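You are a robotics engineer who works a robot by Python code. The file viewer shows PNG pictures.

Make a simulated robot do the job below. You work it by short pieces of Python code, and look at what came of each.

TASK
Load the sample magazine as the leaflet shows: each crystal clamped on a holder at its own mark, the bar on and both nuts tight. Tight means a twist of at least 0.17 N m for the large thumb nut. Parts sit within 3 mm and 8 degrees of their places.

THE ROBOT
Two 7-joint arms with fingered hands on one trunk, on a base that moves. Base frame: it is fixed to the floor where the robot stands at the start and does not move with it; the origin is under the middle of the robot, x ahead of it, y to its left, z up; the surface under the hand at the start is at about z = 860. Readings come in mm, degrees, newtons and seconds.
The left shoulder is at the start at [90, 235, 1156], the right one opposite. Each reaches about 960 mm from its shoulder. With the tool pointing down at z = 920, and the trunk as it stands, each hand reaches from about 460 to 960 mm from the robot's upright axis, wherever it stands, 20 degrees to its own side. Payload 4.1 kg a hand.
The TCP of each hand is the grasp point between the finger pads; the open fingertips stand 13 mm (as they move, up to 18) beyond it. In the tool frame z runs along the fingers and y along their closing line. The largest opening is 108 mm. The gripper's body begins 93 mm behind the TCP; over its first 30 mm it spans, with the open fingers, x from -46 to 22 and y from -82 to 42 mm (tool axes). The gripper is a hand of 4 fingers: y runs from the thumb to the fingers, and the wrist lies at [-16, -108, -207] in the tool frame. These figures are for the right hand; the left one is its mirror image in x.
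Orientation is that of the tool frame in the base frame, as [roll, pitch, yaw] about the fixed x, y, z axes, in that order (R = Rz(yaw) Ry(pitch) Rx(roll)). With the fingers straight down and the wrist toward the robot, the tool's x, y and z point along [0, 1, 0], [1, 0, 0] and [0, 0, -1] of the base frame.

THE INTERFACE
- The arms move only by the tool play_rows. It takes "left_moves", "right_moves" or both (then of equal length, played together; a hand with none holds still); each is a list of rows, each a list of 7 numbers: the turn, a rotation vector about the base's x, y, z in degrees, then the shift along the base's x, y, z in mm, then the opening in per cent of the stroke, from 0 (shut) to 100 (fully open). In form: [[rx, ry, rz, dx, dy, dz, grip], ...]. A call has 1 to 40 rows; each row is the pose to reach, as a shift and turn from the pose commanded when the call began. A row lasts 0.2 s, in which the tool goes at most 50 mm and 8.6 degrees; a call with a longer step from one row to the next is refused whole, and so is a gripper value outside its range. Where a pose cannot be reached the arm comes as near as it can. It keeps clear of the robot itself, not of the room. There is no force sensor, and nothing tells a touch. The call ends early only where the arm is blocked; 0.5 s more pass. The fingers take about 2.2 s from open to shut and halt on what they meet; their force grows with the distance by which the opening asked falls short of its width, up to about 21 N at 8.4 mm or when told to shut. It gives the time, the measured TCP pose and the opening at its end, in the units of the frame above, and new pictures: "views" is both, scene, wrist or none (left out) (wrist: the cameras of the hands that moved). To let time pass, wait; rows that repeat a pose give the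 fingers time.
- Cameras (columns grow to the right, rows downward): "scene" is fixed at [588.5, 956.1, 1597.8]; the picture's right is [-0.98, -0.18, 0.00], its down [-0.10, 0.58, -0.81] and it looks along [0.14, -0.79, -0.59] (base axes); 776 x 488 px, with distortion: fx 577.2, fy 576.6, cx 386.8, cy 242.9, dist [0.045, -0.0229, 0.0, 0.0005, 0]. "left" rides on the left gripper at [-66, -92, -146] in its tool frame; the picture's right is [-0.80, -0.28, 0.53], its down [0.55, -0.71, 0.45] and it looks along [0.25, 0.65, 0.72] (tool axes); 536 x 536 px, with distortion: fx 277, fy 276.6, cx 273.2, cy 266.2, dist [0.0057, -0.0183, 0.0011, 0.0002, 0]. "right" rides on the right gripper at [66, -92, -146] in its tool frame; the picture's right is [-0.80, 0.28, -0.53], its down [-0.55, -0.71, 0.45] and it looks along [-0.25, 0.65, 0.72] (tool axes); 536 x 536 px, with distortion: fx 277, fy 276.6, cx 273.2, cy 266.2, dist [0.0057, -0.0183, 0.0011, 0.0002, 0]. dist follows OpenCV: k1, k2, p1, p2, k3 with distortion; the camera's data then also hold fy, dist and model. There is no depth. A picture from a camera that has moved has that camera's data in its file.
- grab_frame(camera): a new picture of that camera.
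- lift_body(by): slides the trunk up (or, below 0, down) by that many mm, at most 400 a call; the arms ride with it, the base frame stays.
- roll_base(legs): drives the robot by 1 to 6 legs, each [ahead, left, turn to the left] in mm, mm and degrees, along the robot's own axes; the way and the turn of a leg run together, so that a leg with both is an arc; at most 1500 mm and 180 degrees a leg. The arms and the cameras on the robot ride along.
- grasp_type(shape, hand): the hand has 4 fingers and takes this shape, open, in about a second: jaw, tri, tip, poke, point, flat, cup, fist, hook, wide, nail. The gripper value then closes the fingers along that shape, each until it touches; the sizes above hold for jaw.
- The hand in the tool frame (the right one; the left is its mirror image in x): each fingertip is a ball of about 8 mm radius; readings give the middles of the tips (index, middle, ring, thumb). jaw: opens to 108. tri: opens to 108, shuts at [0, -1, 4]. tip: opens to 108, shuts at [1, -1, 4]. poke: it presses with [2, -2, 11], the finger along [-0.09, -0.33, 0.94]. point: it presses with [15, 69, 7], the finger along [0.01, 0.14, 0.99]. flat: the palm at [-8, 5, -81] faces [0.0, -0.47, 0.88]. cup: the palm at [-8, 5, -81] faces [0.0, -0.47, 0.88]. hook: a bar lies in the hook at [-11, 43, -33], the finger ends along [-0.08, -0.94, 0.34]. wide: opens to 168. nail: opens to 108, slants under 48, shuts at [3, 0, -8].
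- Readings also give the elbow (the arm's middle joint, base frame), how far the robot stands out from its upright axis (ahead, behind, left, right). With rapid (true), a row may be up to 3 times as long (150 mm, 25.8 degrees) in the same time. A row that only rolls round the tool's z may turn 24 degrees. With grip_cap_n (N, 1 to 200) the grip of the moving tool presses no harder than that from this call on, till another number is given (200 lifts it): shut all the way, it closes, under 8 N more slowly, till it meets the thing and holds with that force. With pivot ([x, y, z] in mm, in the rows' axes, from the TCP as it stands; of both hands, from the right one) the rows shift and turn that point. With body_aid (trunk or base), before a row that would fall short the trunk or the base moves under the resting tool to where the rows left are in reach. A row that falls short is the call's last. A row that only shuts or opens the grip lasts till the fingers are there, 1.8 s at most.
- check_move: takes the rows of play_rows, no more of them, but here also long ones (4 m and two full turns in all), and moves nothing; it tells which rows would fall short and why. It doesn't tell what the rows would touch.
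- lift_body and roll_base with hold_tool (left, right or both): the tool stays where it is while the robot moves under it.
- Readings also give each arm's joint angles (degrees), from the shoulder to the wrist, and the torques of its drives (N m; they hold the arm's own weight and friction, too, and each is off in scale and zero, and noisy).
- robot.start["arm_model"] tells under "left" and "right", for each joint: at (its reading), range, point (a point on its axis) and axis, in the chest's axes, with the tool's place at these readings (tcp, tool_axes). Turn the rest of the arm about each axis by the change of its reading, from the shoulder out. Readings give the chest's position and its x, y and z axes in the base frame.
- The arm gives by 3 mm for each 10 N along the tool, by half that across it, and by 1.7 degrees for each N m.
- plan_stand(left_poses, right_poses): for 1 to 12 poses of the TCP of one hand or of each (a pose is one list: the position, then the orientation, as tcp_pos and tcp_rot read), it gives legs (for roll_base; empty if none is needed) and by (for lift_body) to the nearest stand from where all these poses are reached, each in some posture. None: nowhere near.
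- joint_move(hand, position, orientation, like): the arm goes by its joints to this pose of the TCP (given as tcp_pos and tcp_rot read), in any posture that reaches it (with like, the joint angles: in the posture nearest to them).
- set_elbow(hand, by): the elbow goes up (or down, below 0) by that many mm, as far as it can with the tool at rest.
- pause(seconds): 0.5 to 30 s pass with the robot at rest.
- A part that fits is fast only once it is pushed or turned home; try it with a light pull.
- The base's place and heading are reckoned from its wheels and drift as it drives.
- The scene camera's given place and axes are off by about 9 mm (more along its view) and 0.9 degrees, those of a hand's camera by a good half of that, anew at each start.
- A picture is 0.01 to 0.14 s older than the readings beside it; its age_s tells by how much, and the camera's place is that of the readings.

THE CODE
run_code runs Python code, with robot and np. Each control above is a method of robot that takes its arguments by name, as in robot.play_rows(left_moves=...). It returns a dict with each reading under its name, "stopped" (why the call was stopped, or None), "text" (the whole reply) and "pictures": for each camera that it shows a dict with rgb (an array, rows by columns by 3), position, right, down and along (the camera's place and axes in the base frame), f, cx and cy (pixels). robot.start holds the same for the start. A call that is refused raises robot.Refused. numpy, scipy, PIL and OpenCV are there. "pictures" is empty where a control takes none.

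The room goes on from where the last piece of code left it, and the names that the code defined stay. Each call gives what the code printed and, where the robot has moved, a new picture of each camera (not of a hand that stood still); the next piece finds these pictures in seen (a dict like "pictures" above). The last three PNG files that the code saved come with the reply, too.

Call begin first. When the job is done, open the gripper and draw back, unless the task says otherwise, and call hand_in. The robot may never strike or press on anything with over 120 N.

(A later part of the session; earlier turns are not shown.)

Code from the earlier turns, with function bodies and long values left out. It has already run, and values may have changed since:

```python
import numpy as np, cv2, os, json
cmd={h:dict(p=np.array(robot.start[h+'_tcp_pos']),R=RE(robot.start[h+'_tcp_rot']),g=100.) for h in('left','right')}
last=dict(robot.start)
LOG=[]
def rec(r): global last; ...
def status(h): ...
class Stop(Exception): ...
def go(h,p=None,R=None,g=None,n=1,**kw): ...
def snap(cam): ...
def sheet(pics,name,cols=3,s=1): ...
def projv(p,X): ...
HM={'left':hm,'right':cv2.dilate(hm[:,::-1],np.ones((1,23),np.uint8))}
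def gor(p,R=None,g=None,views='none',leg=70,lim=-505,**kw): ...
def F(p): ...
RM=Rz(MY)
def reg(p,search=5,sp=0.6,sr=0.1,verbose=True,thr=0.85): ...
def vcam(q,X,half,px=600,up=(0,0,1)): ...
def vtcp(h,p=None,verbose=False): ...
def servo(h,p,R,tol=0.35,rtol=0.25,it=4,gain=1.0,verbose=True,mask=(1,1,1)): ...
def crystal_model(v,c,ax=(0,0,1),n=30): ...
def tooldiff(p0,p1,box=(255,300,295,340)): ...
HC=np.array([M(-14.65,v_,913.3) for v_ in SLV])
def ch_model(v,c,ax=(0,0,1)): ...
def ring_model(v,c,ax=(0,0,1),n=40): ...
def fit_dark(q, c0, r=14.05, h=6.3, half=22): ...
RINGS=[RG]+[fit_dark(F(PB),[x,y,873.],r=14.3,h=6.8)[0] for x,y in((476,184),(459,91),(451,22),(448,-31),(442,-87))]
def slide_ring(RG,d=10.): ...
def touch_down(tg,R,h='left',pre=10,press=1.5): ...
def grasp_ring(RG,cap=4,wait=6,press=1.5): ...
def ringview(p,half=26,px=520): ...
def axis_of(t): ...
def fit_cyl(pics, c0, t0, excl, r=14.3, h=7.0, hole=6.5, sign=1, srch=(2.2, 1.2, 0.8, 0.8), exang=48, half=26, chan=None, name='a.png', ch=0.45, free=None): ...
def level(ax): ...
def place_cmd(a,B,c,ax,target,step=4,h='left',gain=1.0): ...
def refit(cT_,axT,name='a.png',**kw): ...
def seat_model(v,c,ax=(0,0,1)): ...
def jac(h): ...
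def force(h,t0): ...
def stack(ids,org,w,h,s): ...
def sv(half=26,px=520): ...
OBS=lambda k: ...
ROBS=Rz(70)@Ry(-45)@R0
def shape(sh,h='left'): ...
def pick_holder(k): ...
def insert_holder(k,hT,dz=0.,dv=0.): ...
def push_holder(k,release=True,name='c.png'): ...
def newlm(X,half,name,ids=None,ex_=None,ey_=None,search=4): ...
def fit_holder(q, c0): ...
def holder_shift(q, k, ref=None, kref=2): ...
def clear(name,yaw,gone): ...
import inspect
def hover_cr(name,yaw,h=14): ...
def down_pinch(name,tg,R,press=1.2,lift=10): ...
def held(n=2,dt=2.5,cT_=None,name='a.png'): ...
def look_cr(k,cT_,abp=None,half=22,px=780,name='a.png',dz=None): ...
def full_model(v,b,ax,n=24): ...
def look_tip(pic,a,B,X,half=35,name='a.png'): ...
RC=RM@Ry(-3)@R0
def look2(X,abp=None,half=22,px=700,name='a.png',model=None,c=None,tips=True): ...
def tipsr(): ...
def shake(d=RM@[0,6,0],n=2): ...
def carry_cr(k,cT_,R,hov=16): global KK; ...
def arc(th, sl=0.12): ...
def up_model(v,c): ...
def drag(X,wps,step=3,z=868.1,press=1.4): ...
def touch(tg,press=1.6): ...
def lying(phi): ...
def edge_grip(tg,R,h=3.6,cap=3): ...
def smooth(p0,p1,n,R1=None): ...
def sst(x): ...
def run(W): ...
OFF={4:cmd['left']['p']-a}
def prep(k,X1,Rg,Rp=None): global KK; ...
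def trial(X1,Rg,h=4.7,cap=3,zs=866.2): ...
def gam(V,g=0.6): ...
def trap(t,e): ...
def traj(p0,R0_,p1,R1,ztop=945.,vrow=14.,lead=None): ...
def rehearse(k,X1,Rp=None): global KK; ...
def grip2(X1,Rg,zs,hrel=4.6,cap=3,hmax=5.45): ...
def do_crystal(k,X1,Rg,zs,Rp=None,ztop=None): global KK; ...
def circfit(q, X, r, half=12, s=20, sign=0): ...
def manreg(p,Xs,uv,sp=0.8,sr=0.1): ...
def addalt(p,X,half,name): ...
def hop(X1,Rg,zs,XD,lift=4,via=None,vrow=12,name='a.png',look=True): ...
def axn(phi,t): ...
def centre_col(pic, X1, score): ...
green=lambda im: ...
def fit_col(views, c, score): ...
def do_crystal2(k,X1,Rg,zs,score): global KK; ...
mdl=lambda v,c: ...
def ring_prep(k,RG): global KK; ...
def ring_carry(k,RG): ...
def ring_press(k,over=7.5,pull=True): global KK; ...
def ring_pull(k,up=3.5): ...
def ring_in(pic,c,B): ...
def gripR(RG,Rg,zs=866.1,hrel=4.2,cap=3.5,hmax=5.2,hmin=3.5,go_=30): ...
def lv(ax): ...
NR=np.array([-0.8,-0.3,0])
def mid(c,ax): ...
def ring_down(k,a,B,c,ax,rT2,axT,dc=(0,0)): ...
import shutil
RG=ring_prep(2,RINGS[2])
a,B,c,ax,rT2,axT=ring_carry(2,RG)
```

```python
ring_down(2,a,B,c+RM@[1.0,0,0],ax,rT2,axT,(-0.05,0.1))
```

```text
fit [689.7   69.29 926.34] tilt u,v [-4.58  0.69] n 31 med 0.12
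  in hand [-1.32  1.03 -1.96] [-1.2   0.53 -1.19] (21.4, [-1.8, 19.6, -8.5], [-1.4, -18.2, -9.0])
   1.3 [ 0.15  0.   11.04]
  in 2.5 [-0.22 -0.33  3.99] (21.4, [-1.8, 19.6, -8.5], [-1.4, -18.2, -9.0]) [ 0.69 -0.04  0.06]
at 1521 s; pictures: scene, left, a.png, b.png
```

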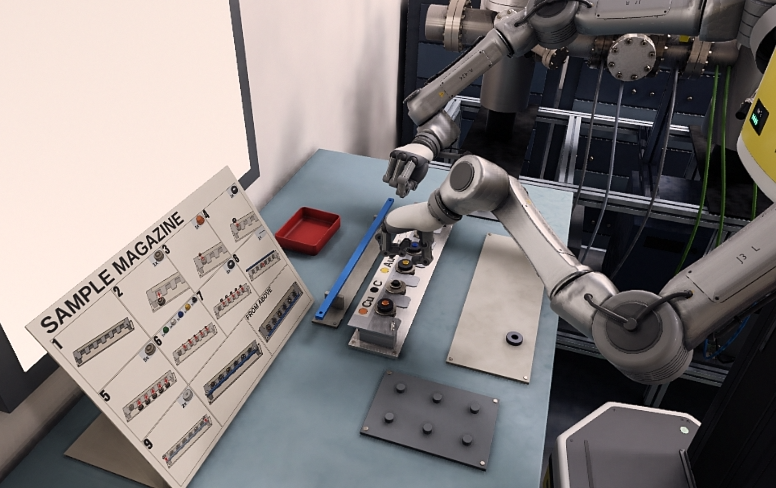

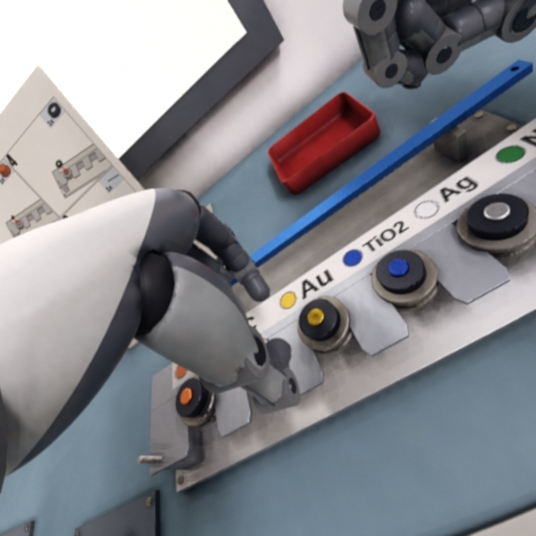

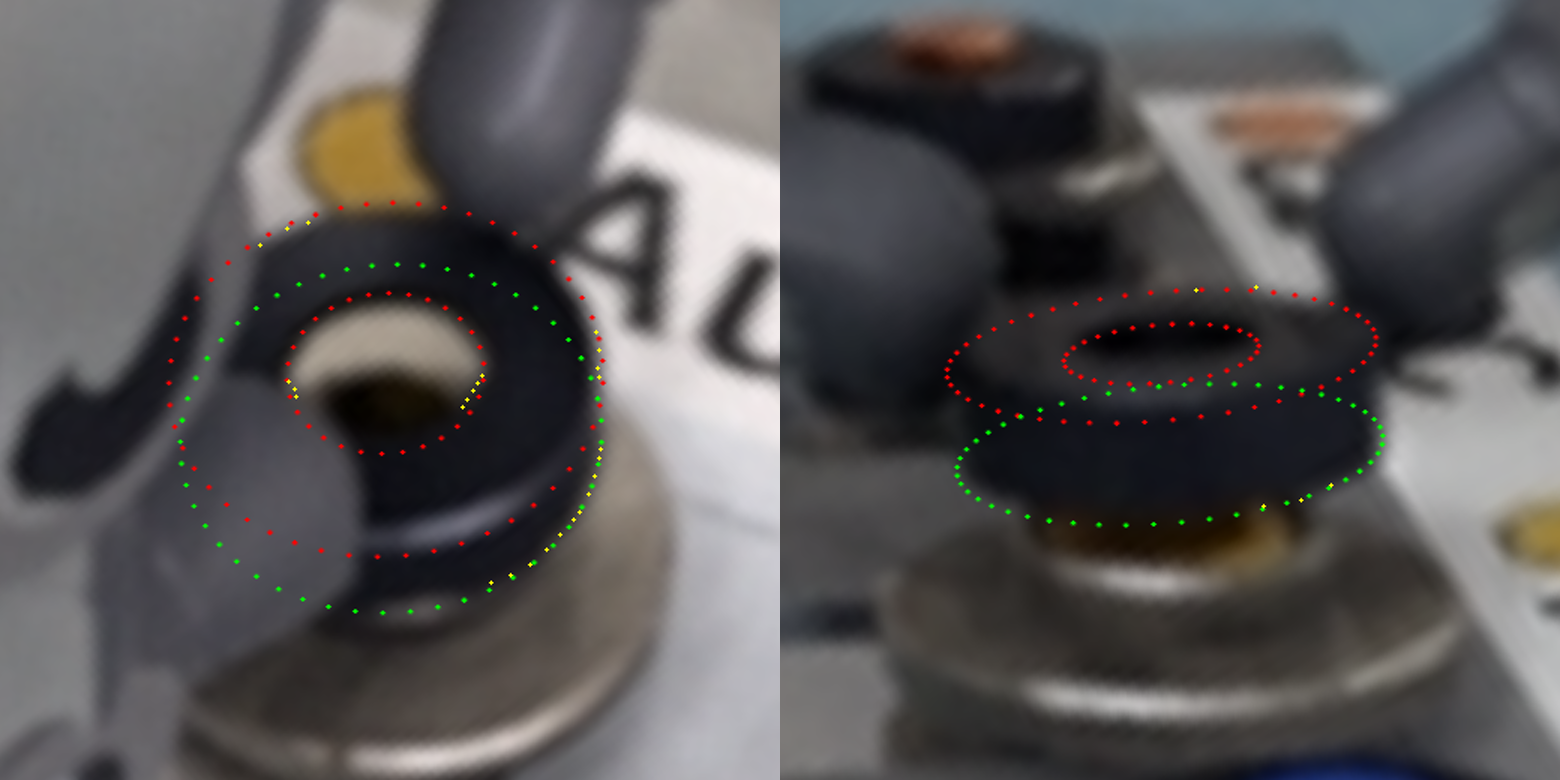

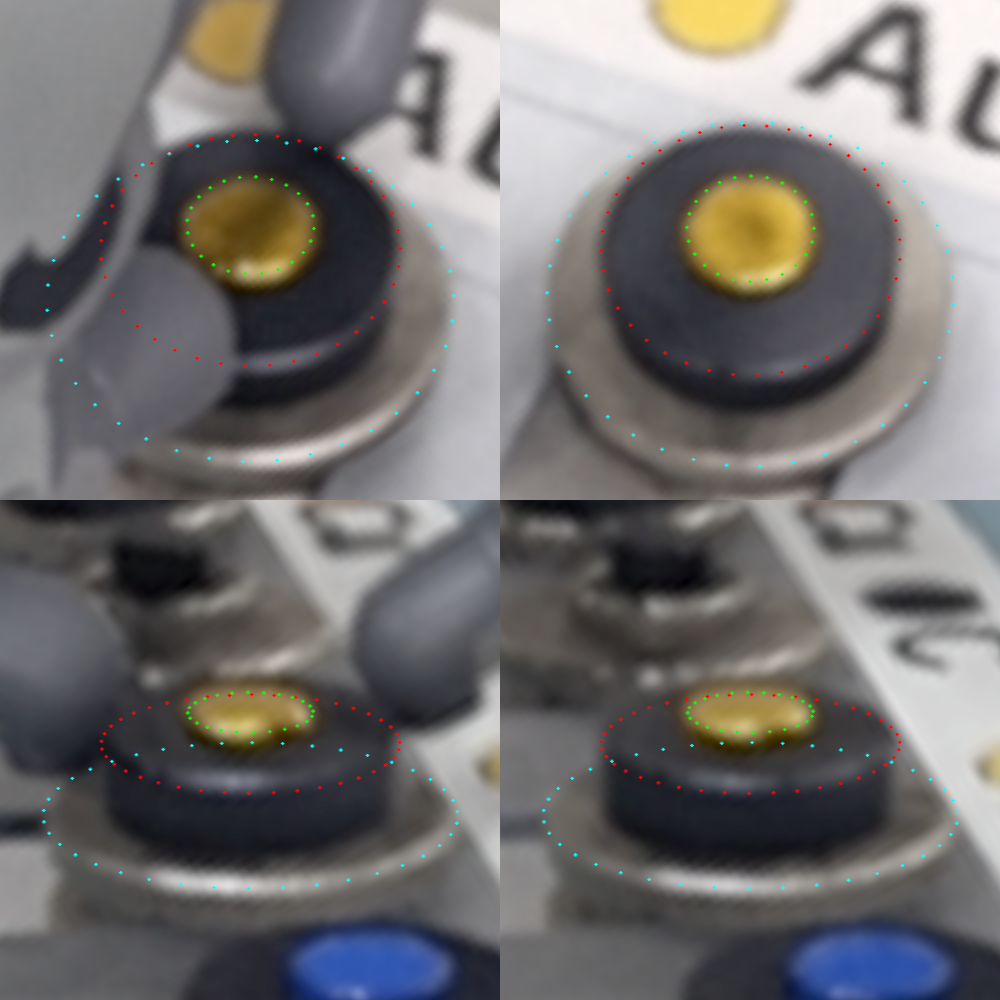

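```python
ring_press(2)
shutil.copy('a.png','c.png')
RG=ring_prep(1,RINGS[1])
a,B,c,ax,rT2,axT=ring_carry(1,RG)
```

```text
press 1.5 [ 0.02 -0.05 -0.56] [-3.33  0.59  4.83] (13.7, [-2.0, 14.5, -7.6], [-0.5, -15.3, -9.1])
  press 4.5 [ 0.21 -0.08 -0.95] [-3.78  1.63  8.79] (14.6, [-2.0, 14.5, -7.6], [-0.5, -15.3, -9.1])
  press 7.5 [ 0.55 -0.17 -0.77] [-7.6   2.18 16.89] (13.8, [-2.0, 14.5, -7.6], [-0.5, -15.3, -9.1])
  pinch [-0.18  0.07  0.67] (19.5, [-1.5, 18.4, -7.6], [-0.3, -19.4, -9.3])
  pull [ 0.25 -0.6   3.44] (17.1, [-2.6, 14.7, -9.4], [-0.5, -15.7, -9.0]) [ 1.83  0.09 -1.63]
right t 1545.7 p [736.7   8.8 973.3] err [ 0.2   0.11 -1.7 ] rerr [ 0.22  0.03 -0.1 ] open 0.1 q [77.9, 30.9, -112.0, 50.0, -130.0, -47.6, -132.7]
  elbow [459.0, -319.4, 1276.2] [775.0, 289.0, 576.0, 403.0]
reg 1020 9 rms 0.06 [ 0.23 -0.18 -0.34  0.14 -0.06  0.  ]
off [ 1.56  0.37 -0.04]
reg 1022 27 rms 0.06 [ 0.1   0.48 -0.88  0.01 -0.03 -0.07]
(array([475.09, 183.72, 873.  ]), np.float64(0.22), 92, 0.12)
  near [0.48 0.06 1.59]
  down [ 0.61 -0.46 -0.39] (33.3, [-0.8, 23.9, -8.4], [-0.5, -23.5, -9.5]) [-1.57  0.76  3.96]
  shut h 6.08 z 872.9 rT [-0.9   1.39 -0.02] (19.5, [-1.8, 18.9, -7.4], [0.0, -18.5, -8.8])
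  shut h 4.99 z 871.82 rT [-1.13  0.24 -1.16] (22.5, [-2.2, 18.2, -8.4], [-0.3, -19.0, -9.2])
  rT [-1.13  0.24 -0.7 ]
  hover 5.2 (20.8, [-2.2, 18.2, -8.4], [-0.3, -19.0, -9.2])
fit [697.66 129.13 930.7 ] tilt u,v [ 7.76 -1.56] n 40 med 0.28
  in hand [-2.57 -1.23 -2.74] ring-HC [-0.81 -1.18 17.4 ]
at 1572 s; pictures: scene, right, left, c.png, b.png, a.png
```

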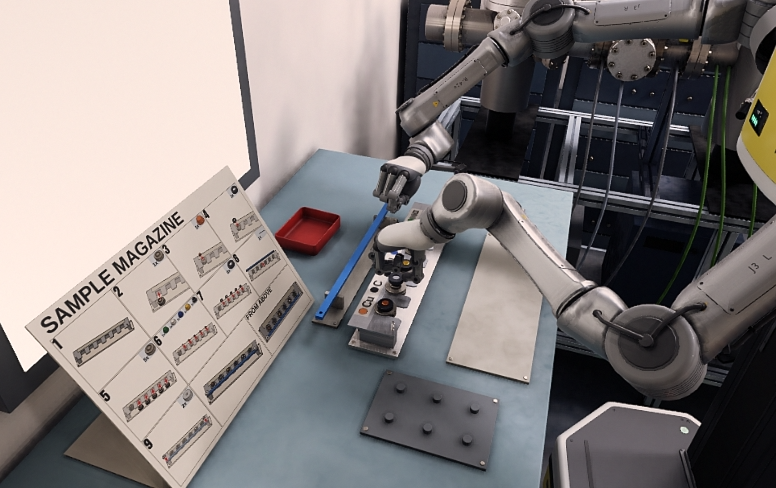

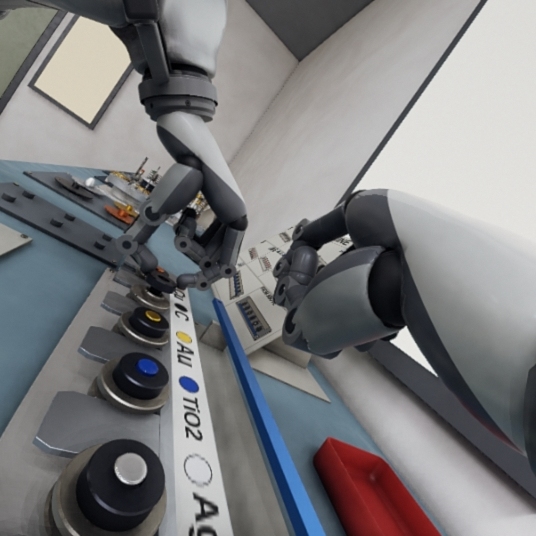

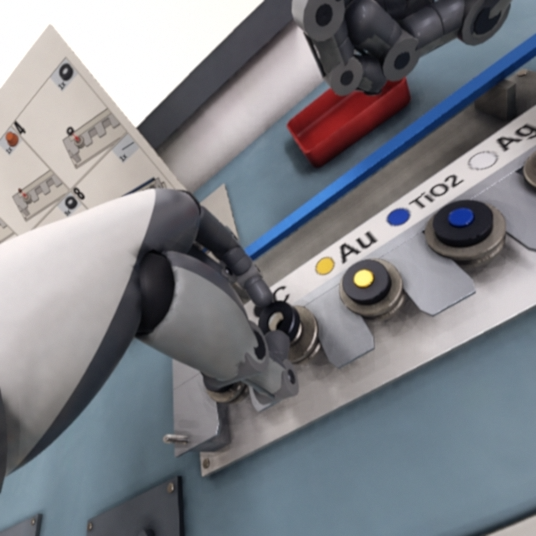

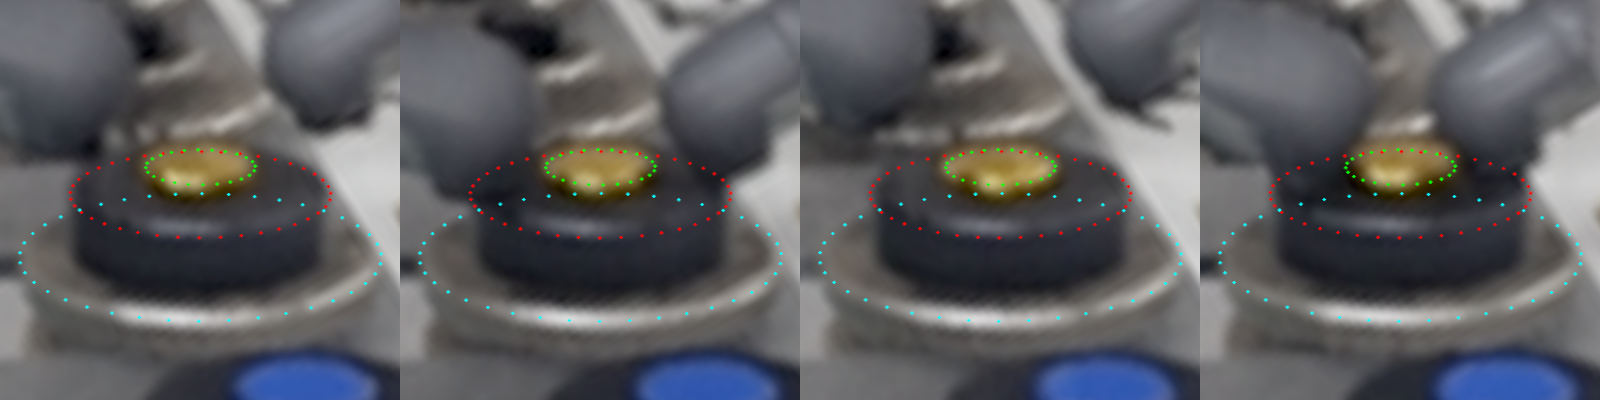

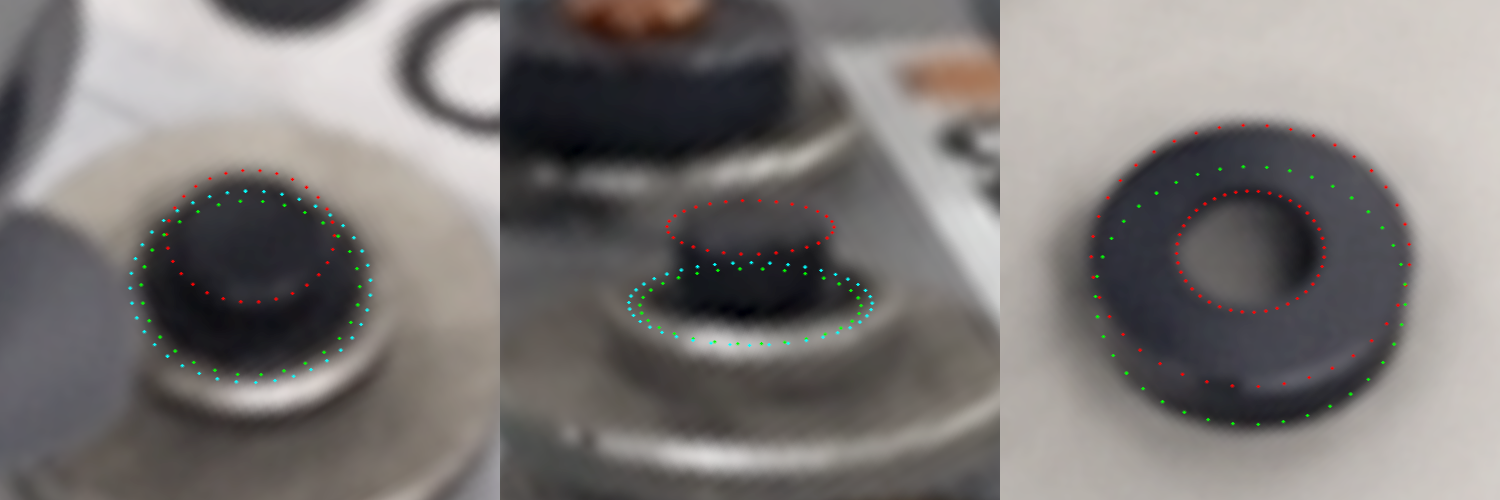

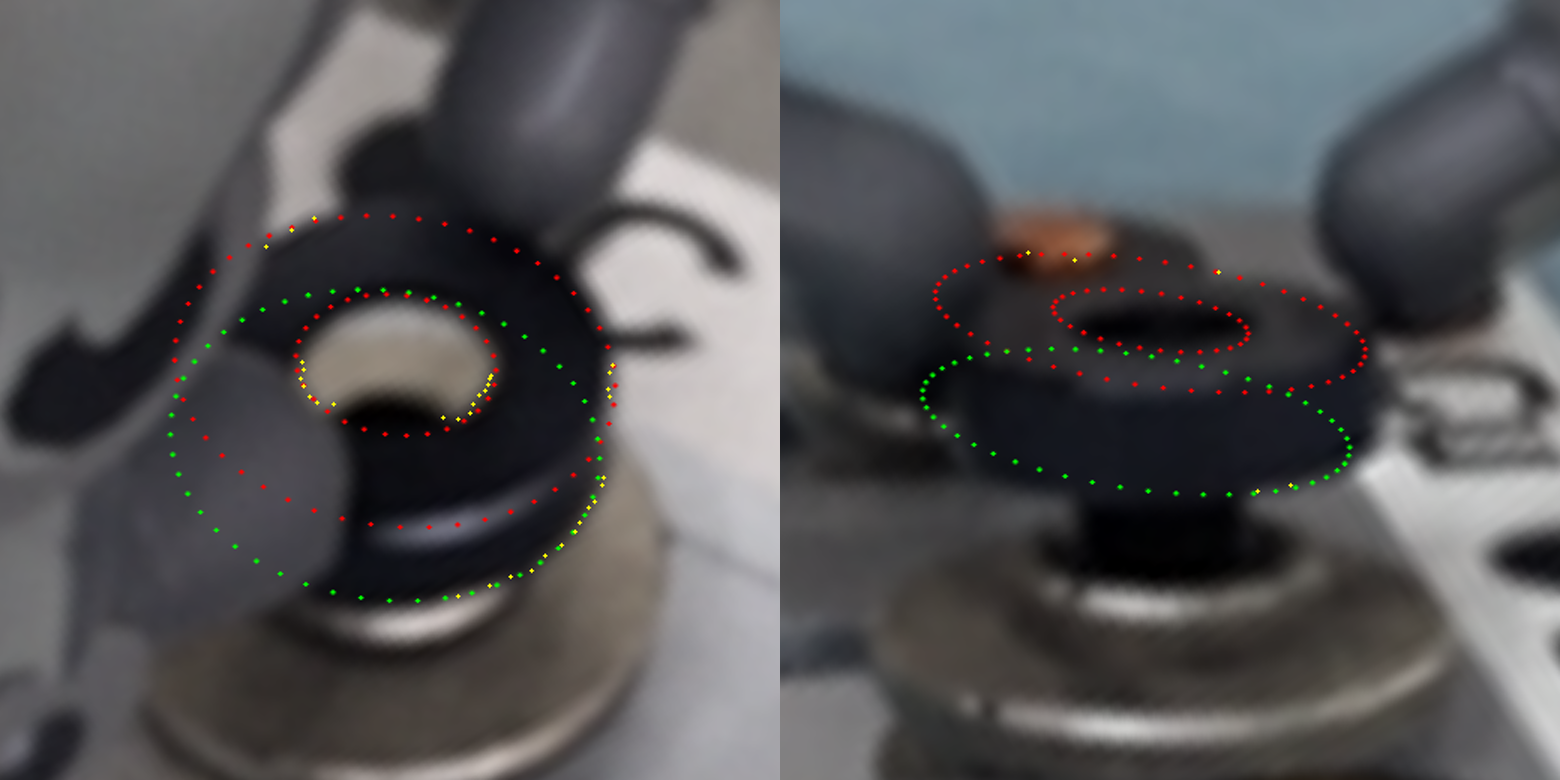

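```python
exec(inspect.getsource(ring_down).replace("0.4*rT2+0.6*rT3","0.7*rT2+0.3*rT3"))
rT2=np.array([-1.95,0.15,-1.5]); ax=RM@np.array([0,-0.02,1.]); c=a+B@rT2
ring_down(1,a,B,c,ax,rT2,axT,(0.1,0.0))
```

```text
fit [697.13 129.53 927.71] tilt u,v [0.29 0.19] n 31 med 0.14
  in hand [-1.96  0.15 -1.5 ] [-2.25 -0.91 -1.57] (20.8, [-2.2, 18.2, -8.4], [-0.3, -19.0, -9.2])
   1.3 [-0.38 -0.61  9.85]
   1.8 [-0.52  0.19  9.77]
   2.3 [ 0.9  -0.3   9.67]
  in 3.2 [0.23 0.22 5.1 ] (21.0, [-2.2, 18.2, -8.4], [-0.3, -19.0, -9.2]) [-0.1   0.15 -0.45]
at 1578 s; pictures: scene, left, a.png, b.png
```

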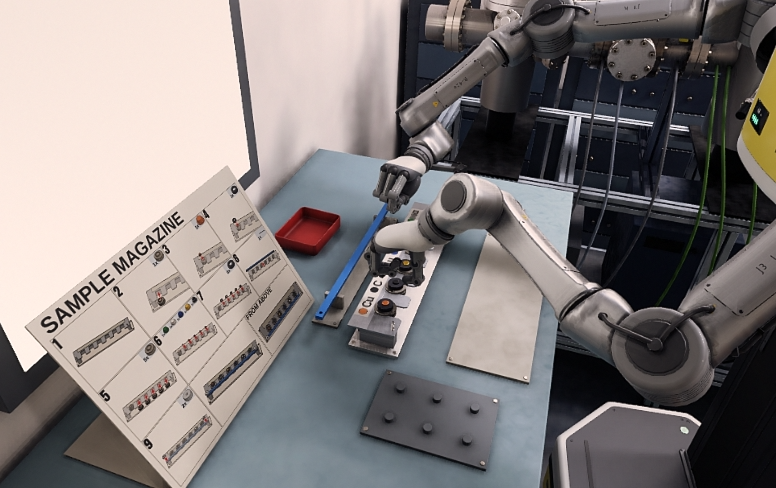

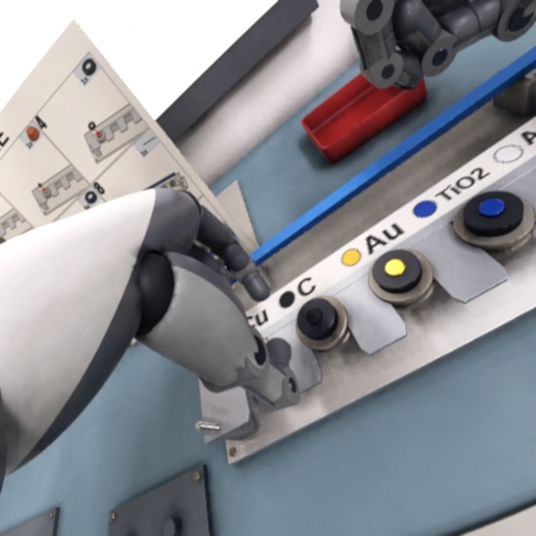

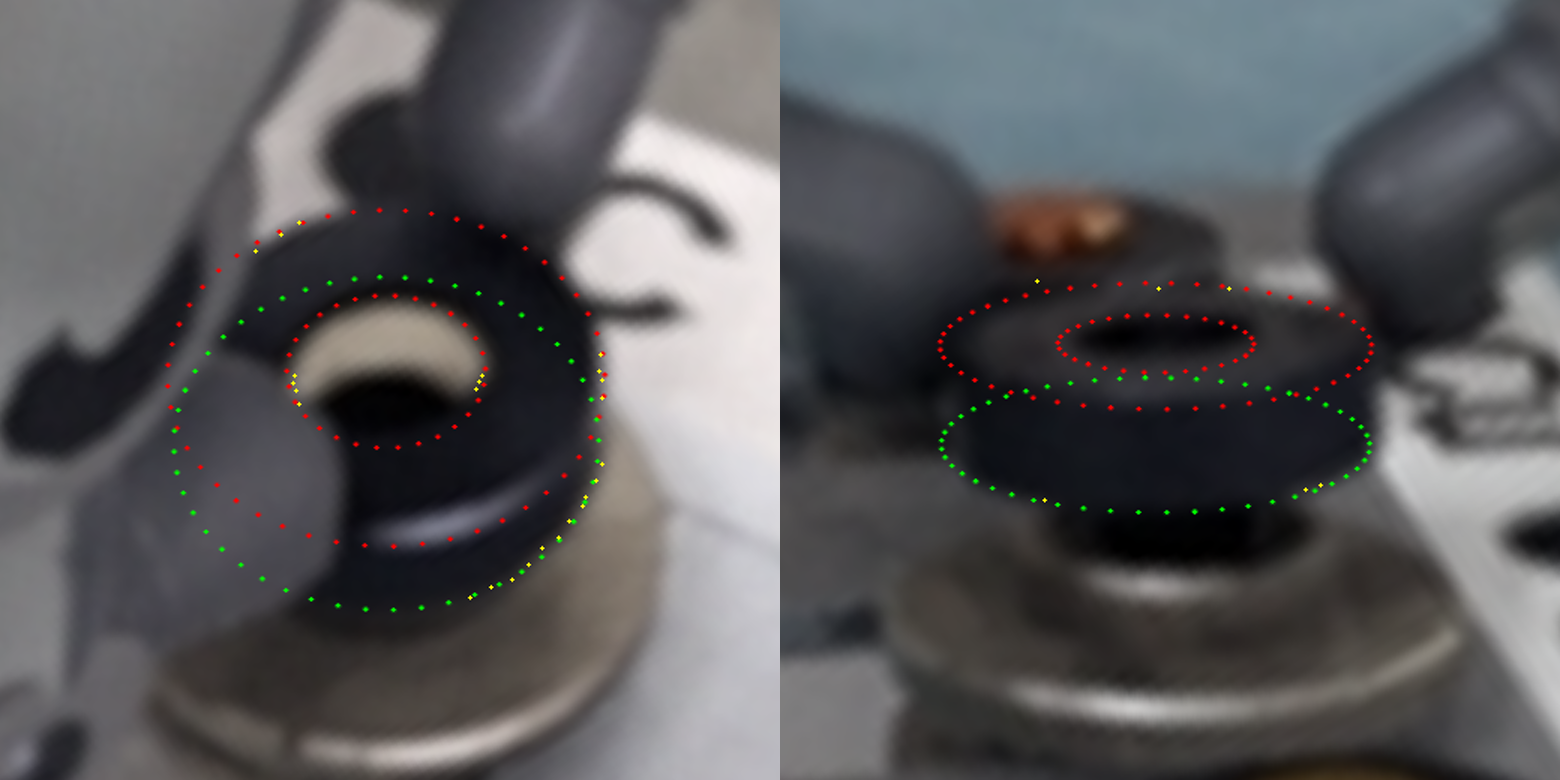

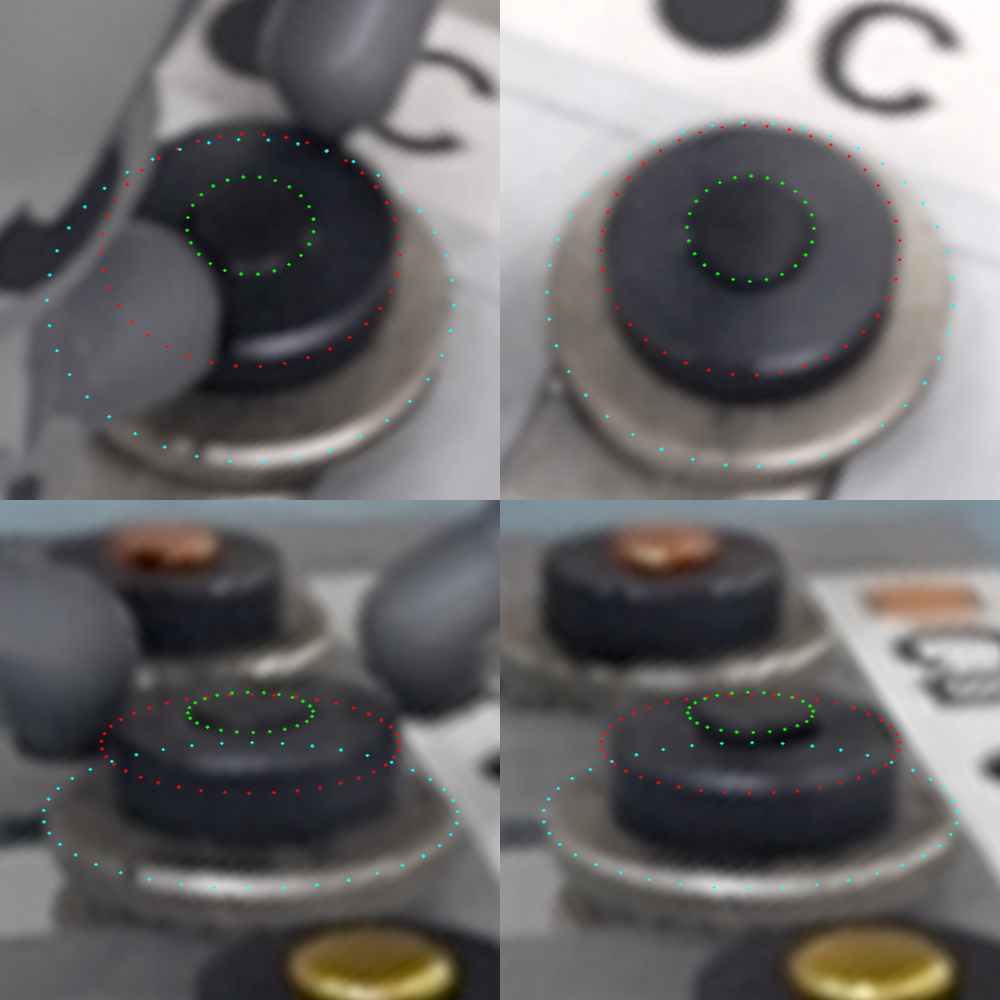

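```python
def ring_pull(k,up=3.2):
    go('left',g=30,quiet=True); tg=HC[k]+RM@[0.3,0,3.9-2.9]-RC@NR
    go('left',tg+OFF[k]+[0,0,2],step=3,quiet=True)
    a,B,pic=servo('left',tg,RC,tol=0.5,rtol=0.6,it=2,gain=0.8,verbose=False)
    go('left',g=0,grip_cap_n=5,quiet=True); rec(robot.pause(seconds=0.6)); a,B,pic=vtcp('left'); t0=np.array(last['left_joint torques']); print('  pinch',a-tg,tipsr())
    go('left',cmd['left']['p']+[0,0,up],step=1.2,quiet=True); a,B,pic=vtcp('left'); print('  pull',a-tg,tipsr(),force('left',t0))
    V=[seat_model(vcam(reg(snap('right'),verbose=False),HC[k]+[0,0,2],22,400),None)]
    go('left',cmd['left']['p']+[0,0,-up+0.5],step=1.5,quiet=True); go('left',g=30,quiet=True)
    go('left',cmd['left']['p']+[0,0,14],step=5,quiet=True); go('left',HC[k]+RM@[0,22,26],step=8,quiet=True)
    return V
ring_press(1)
```

```text
press 1.5 [ 0.78  0.3  -0.75] [-2.22  0.19  3.57] (14.0, [-1.6, 14.9, -7.6], [-0.5, -14.1, -8.9])
  press 4.5 [ 0.6   0.34 -1.28] [-1.91 -0.78  9.85] (15.1, [-1.6, 14.9, -7.6], [-0.5, -14.1, -8.9])
  press 7.5 [ 1.16  0.53 -2.52] [-2.41  0.86 12.04] (15.9, [-3.5, 12.9, -8.9], [-2.3, -12.2, -10.1])
  pinch [-0.49 -0.61  0.99] (20.6, [-2.2, 17.5, -6.8], [-0.6, -19.7, -9.2])
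  pull [-0.64 -0.48  3.  ] (19.1, [-1.3, 15.8, -7.3], [-1.3, -18.5, -9.0]) [ 2.18 -0.3  -4.62]
at 1600 s; pictures: scene, left, a.png
```

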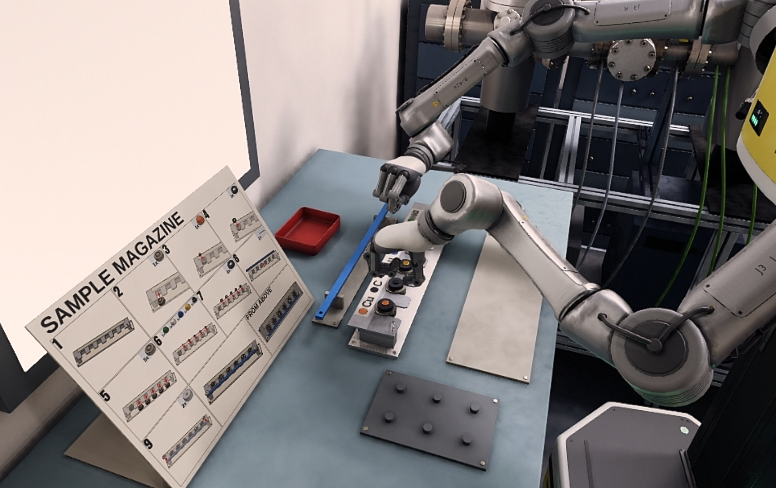

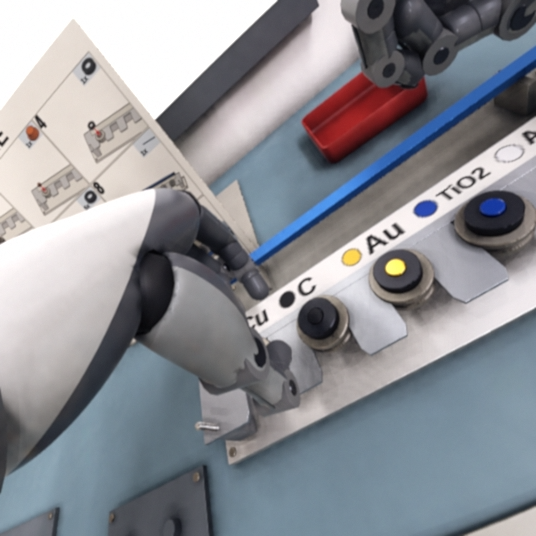

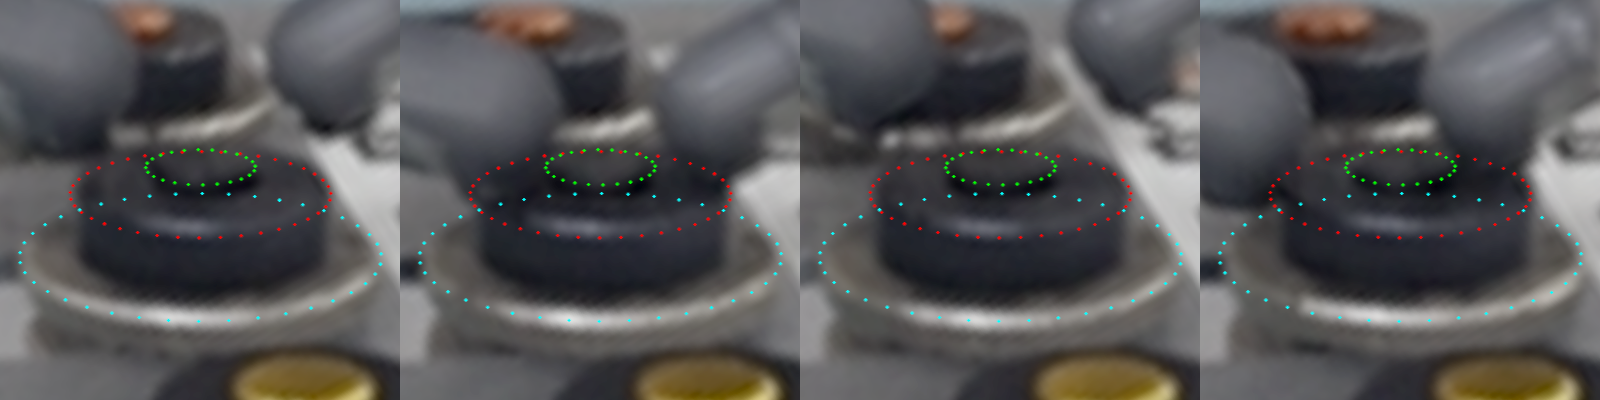

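```python
OFF[0]=np.array([1.3,0.8,-0.7])
def ring_pos(k,pic):
    c=fit_dark(F(pic),HC[k]+[0,0,3.9],r=14.3,h=6.8); return RM.T@(c[0]-HC[k]),c[1:]
def nudge(k):
    tg=HC[k]+[0,0,0.8]-RC@NR
    run(traj(cmd['left']['p'],RC,tg+OFF[k]+[0,0,2],RC,938,25))
    a,B,pic=servo('left',tg,RC,tol=0.6,rtol=0.6,it=2,gain=0.8,verbose=False); t0=np.array(last['left_joint torques'])
    gap=-last['left_fingertips'][3][1]-5.3-14.3
    go('left',cmd['left']['p']+RM@[gap+2.2,0,0],step=1.5,quiet=True); a,B,pic=vtcp('left'); print(k,'gap',round(gap,1),RM.T@(a-tg),RM.T@force('left',t0))
    go('left',cmd['left']['p']-RM@[gap+1,0,0],step=2.5,quiet=True)
    go('left',cmd['left']['p']+[0,0,14],step=5,quiet=True); go('left',HC[k]+RM@[0,22,26],step=8,quiet=True)
    a,B,pic=vtcp('left'); print('   ',ring_pos(k,pic))
    return seat_model(vcam(F(pic),HC[k]+[0,0,2],24,400),None)
a,B,pic=vtcp('left'); print([ring_pos(k,pic) for k in (1,2,3)])
gor(OBS(5),ROBS,step=25)
V=[]
for k in (0,4,5):
    KK=k; V.append(nudge(k))
sheet(V,'a.png',3)
```

```text
[(array([-0.08, -0.65,  3.9 ]), (np.float64(0.14), 92, 0.13)), (array([-1.14,  0.6 ,  3.9 ]), (np.float64(0.2), 92, 0.09)), (array([-1.85,  0.41,  3.9 ]), (np.float64(0.36), 92, 0.12))]
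right t 1604.6 p [ 703.6 -237.   974.2] err [ 0.85 -0.25 -0.8 ] rerr [ 0.44  0.05 -0.  ] open 0.1 q [72.9, 49.7, -116.9, 48.6, -136.6, -68.4, -129.1]
  elbow [410.7, -442.7, 1287.6] [761.0, 289.0, 483.0, 532.0]
0 gap 5.4 [ 6.55 -0.23  0.63] [-0.53 -0.19 -0.99]
    (array([-0.26, -0.12,  3.9 ]), (np.float64(0.16), 92, 0.14))
4 gap 5.4 [ 7.   -0.79  0.41] [-4.26  0.13  3.95]
    (array([-0.48, -0.05,  3.9 ]), (np.float64(0.13), 92, 0.11))
5 gap 5.0 [6.64 0.2  0.18] [-2.18  0.72  1.63]
    (array([-0.15,  0.28,  3.9 ]), (np.float64(0.12), 92, 0.13))
at 1631 s; pictures: scene, right, left, a.png
```

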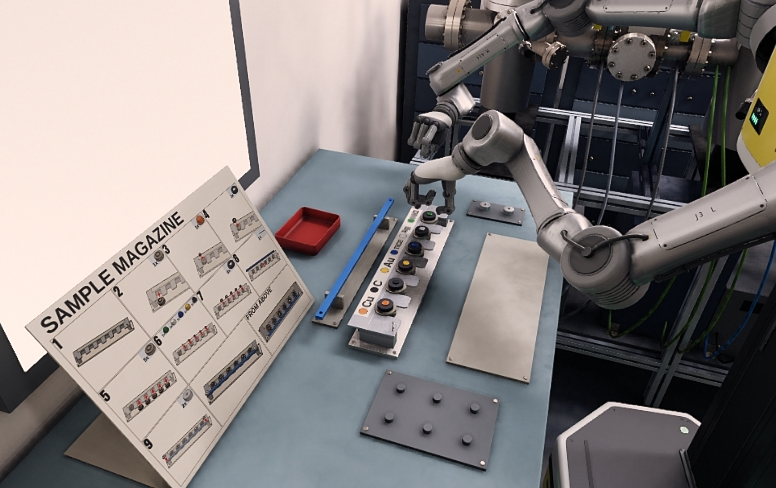

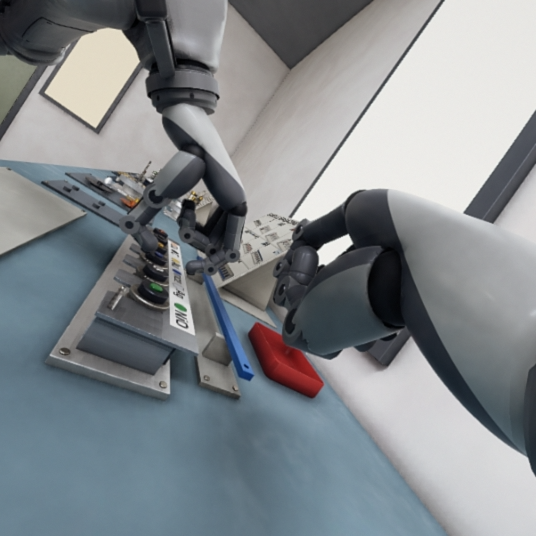

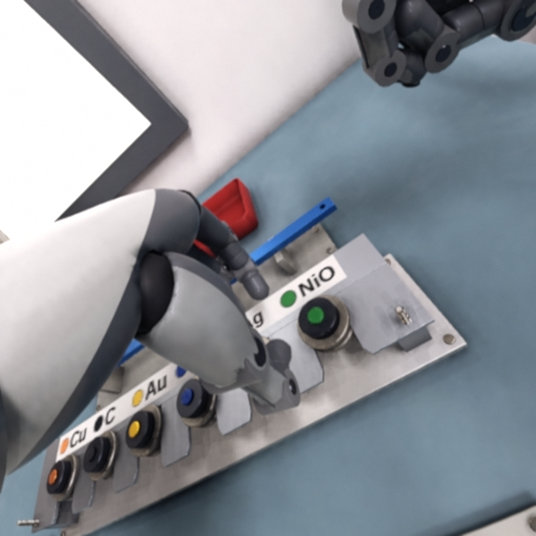

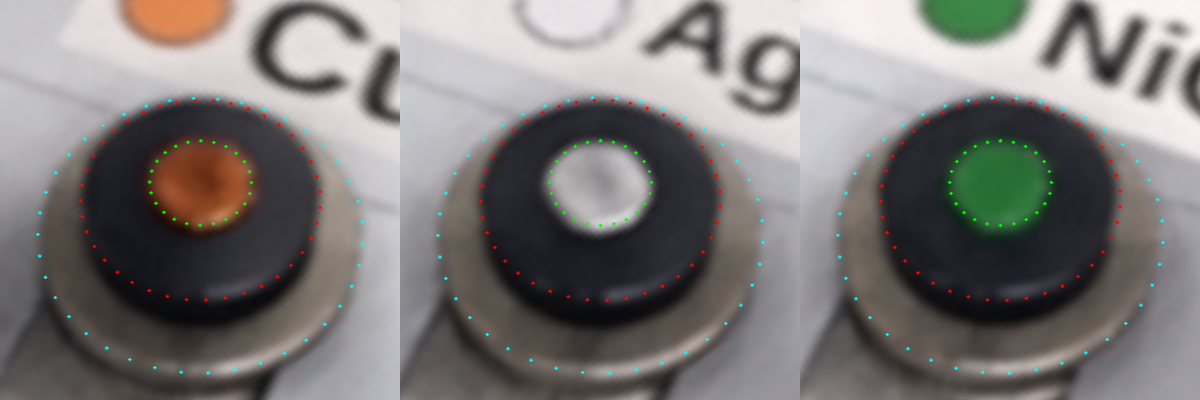

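```python
import inspect
print(cmd)
print(status('left'));print(status('right'))
s=snap('scene'); l=snap('left'); r=snap('right')
from PIL import Image
Image.fromarray(s['rgb']).resize((1552,976),Image.LANCZOS).save('s.png')
Image.fromarray(np.hstack([l['rgb'],r['rgb']])).save('lr.png')
```

```text
{'left': {'p': array([667.88, -93.45, 939.3 ]), 'R': array([[ 0.14,  0.99,  0.05],
       [ 0.99, -0.14, -0.01],
       [ 0.  ,  0.05, -1.  ]]), 'g': 30.0}, 'right': {'p': array([ 702.75, -236.75,  975.  ]), 'R': array([[-0.94,  0.24,  0.24],
       [ 0.34,  0.66,  0.66],
       [-0.  ,  0.71, -0.71]]), 'g': 100.0}}
left t 1630.8 p [666.8 -92.4 939.7] err [-1.08  1.05  0.4 ] rerr [-0.17  0.23  0.05] open 32.7 q [46.5, 7.3, -57.3, 85.0, 8.1, -80.3, 62.9]
None
right t 1630.8 p [ 702.9 -237.3  972.8] err [ 0.15 -0.55 -2.2 ] rerr [ 0.44  0.05 -0.  ] open 0.1 q [73.0, 49.6, -116.9, 48.6, -136.6, -68.3, -129.1]
None
at 1631 s; pictures: s.png, lr.png
```

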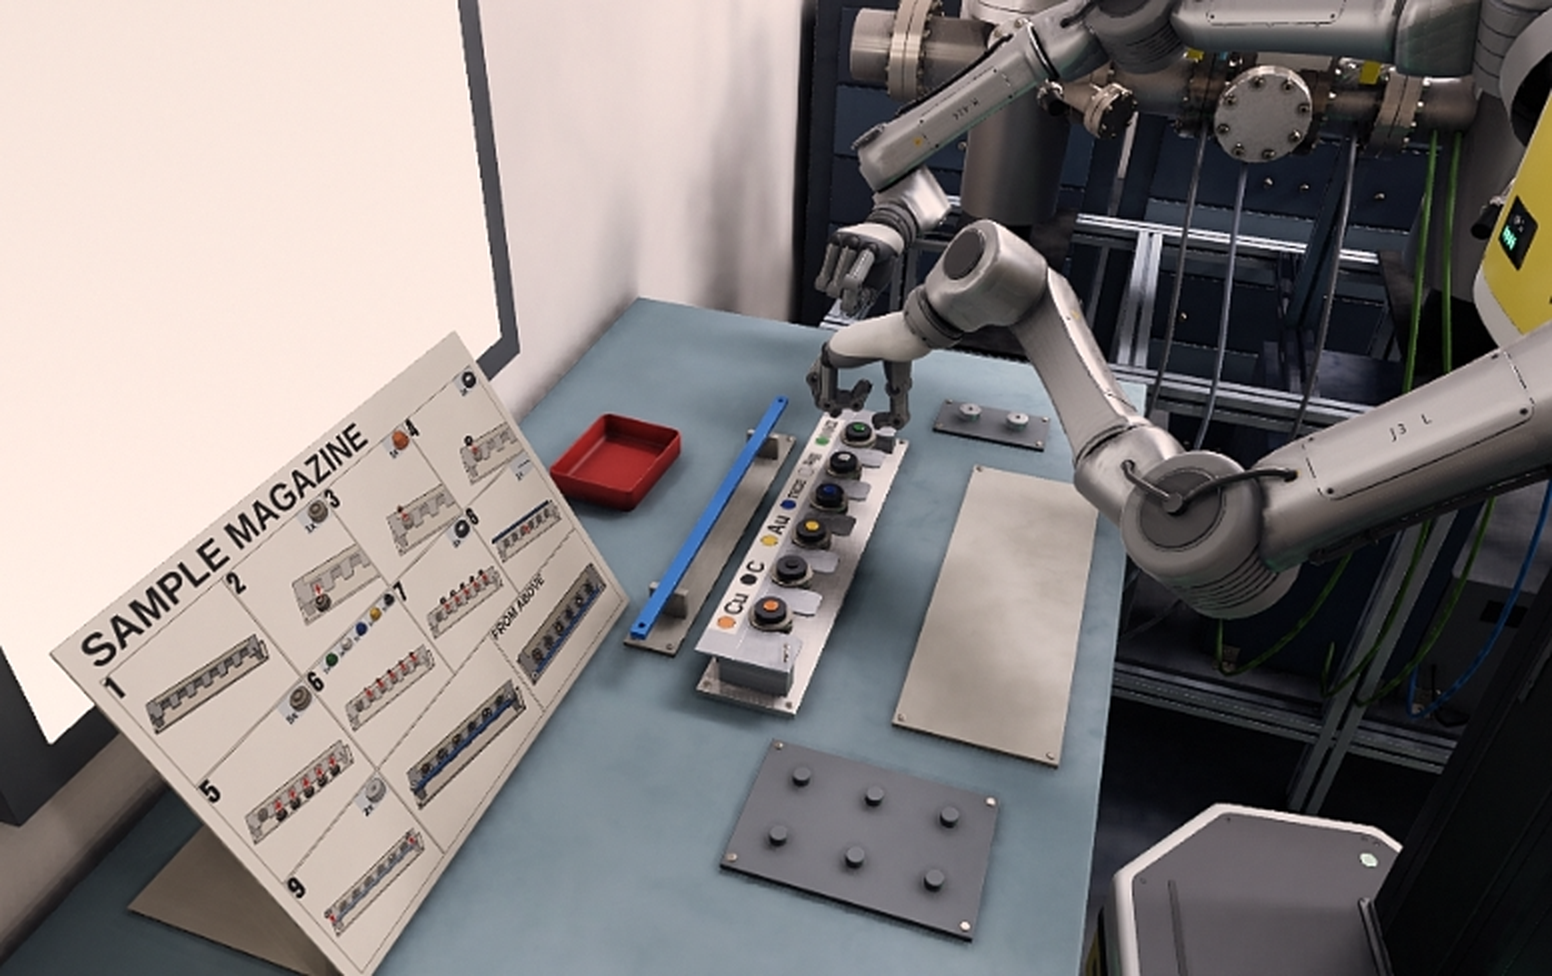

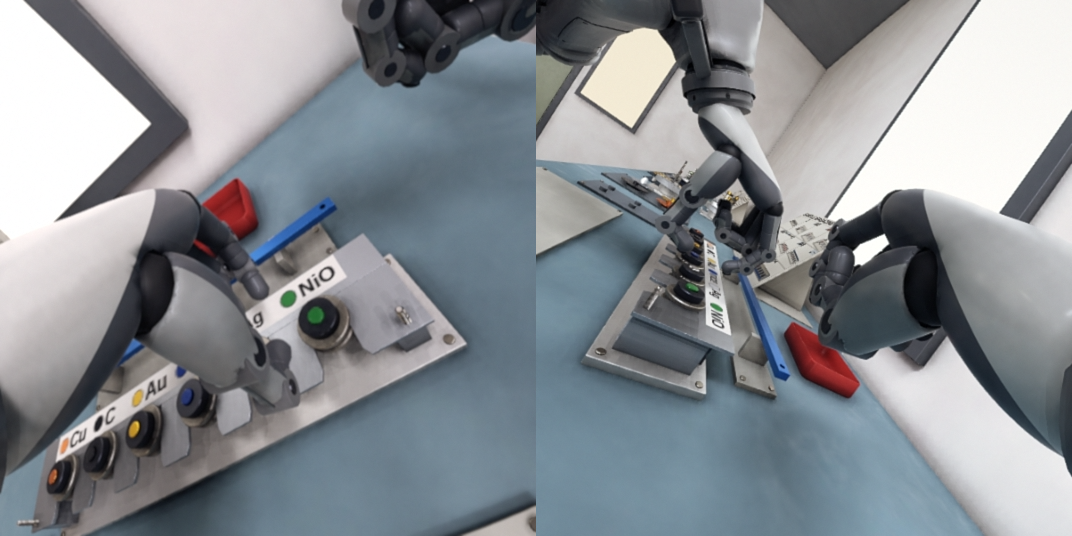

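```python
vs=[]
for k in (3,2):
    KK=k
    vs.append(nudge(k))
sheet(vs,'a.png',2)
status('left')
```

```text
3 gap 4.4 [ 6.24 -0.4   0.72] [-3.2  -0.12  1.53]
    (array([-0.32, -0.05,  3.9 ]), (np.float64(0.14), 92, 0.12))
2 gap 5.1 [ 6.79 -0.13  0.56] [-2.56 -0.01  1.24]
    (array([-0.21,  0.51,  3.9 ]), (np.float64(0.15), 92, 0.14))
left t 1646.3 p [692.4  90.9 939.4] err [-0.9  0.4  0.1] rerr [-0.18  0.13 -0.05] open 33.4 q [39.0, 27.2, -49.1, 97.9, 16.3, -74.5, 53.2]
at 1646 s; pictures: scene, left, a.png
```

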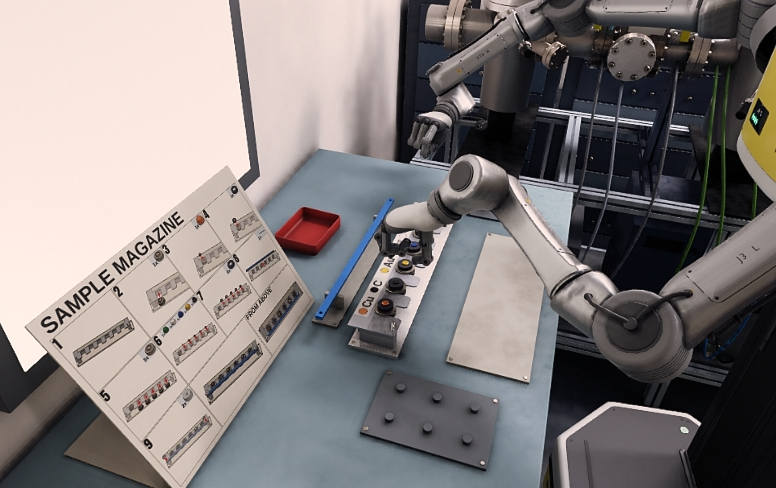

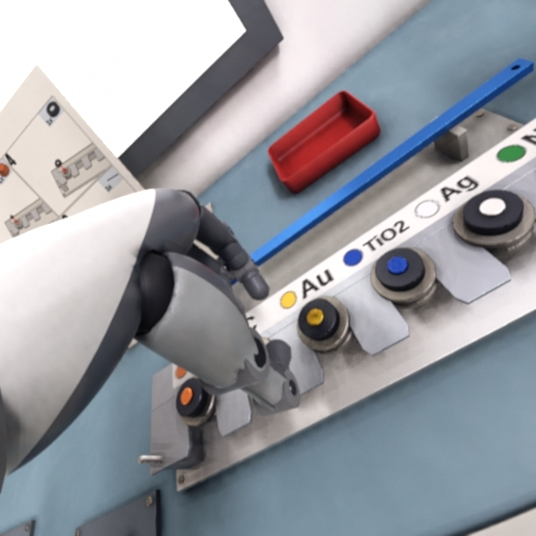

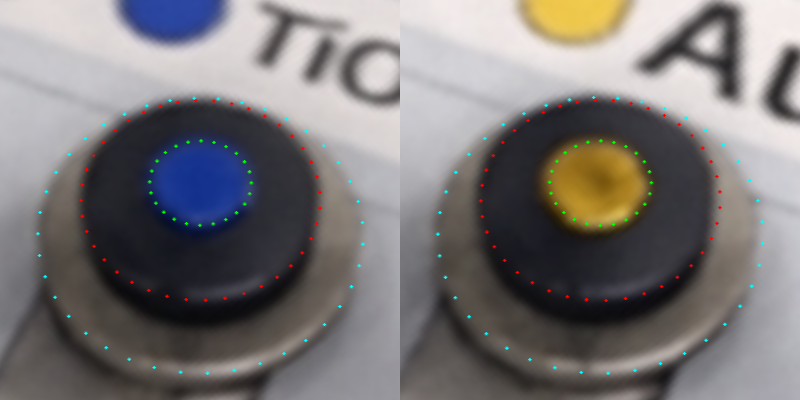

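```python
KK=1
v=nudge(1)
sheet([v],'a.png',1)
# best leaflet pictures from the log
Xl=np.array([900,300,915.])
c=[]
for p in LOG:
    if p['cam']=='left':
        d=np.linalg.norm(np.array(p['position'])-Xl)
        uv=projv(F(p),Xl[None])[0]
        if 20<uv[0]<516 and 20<uv[1]<516 and HM['left'][int(uv[1]),int(uv[0])]==0: c.append((round(d),p['id']))
c.sort(); print(c[:20])
import os; print([f for f in os.listdir('.') if f.endswith('.png')])
```

```text
1 gap 3.9 [ 5.69 -0.52  0.22] [-0.36  0.25 -0.04]
    (array([-0.08, -0.81,  3.9 ]), (np.float64(0.13), 92, 0.16))
[(243, 6), (254, 5), (271, 8), (281, 7), (343, 95), (343, 96), (343, 97), (343, 98), (344, 94), (345, 99), (345, 100), (346, 93), (348, 754), (348, 756), (348, 757), (348, 758), (349, 755), (350, 22), (350, 92), (350, 752)]
['a.png', 'c.png', 's.png', 'lr.png', 'b.png']
at 1653 s; pictures: scene, left, a.png
```

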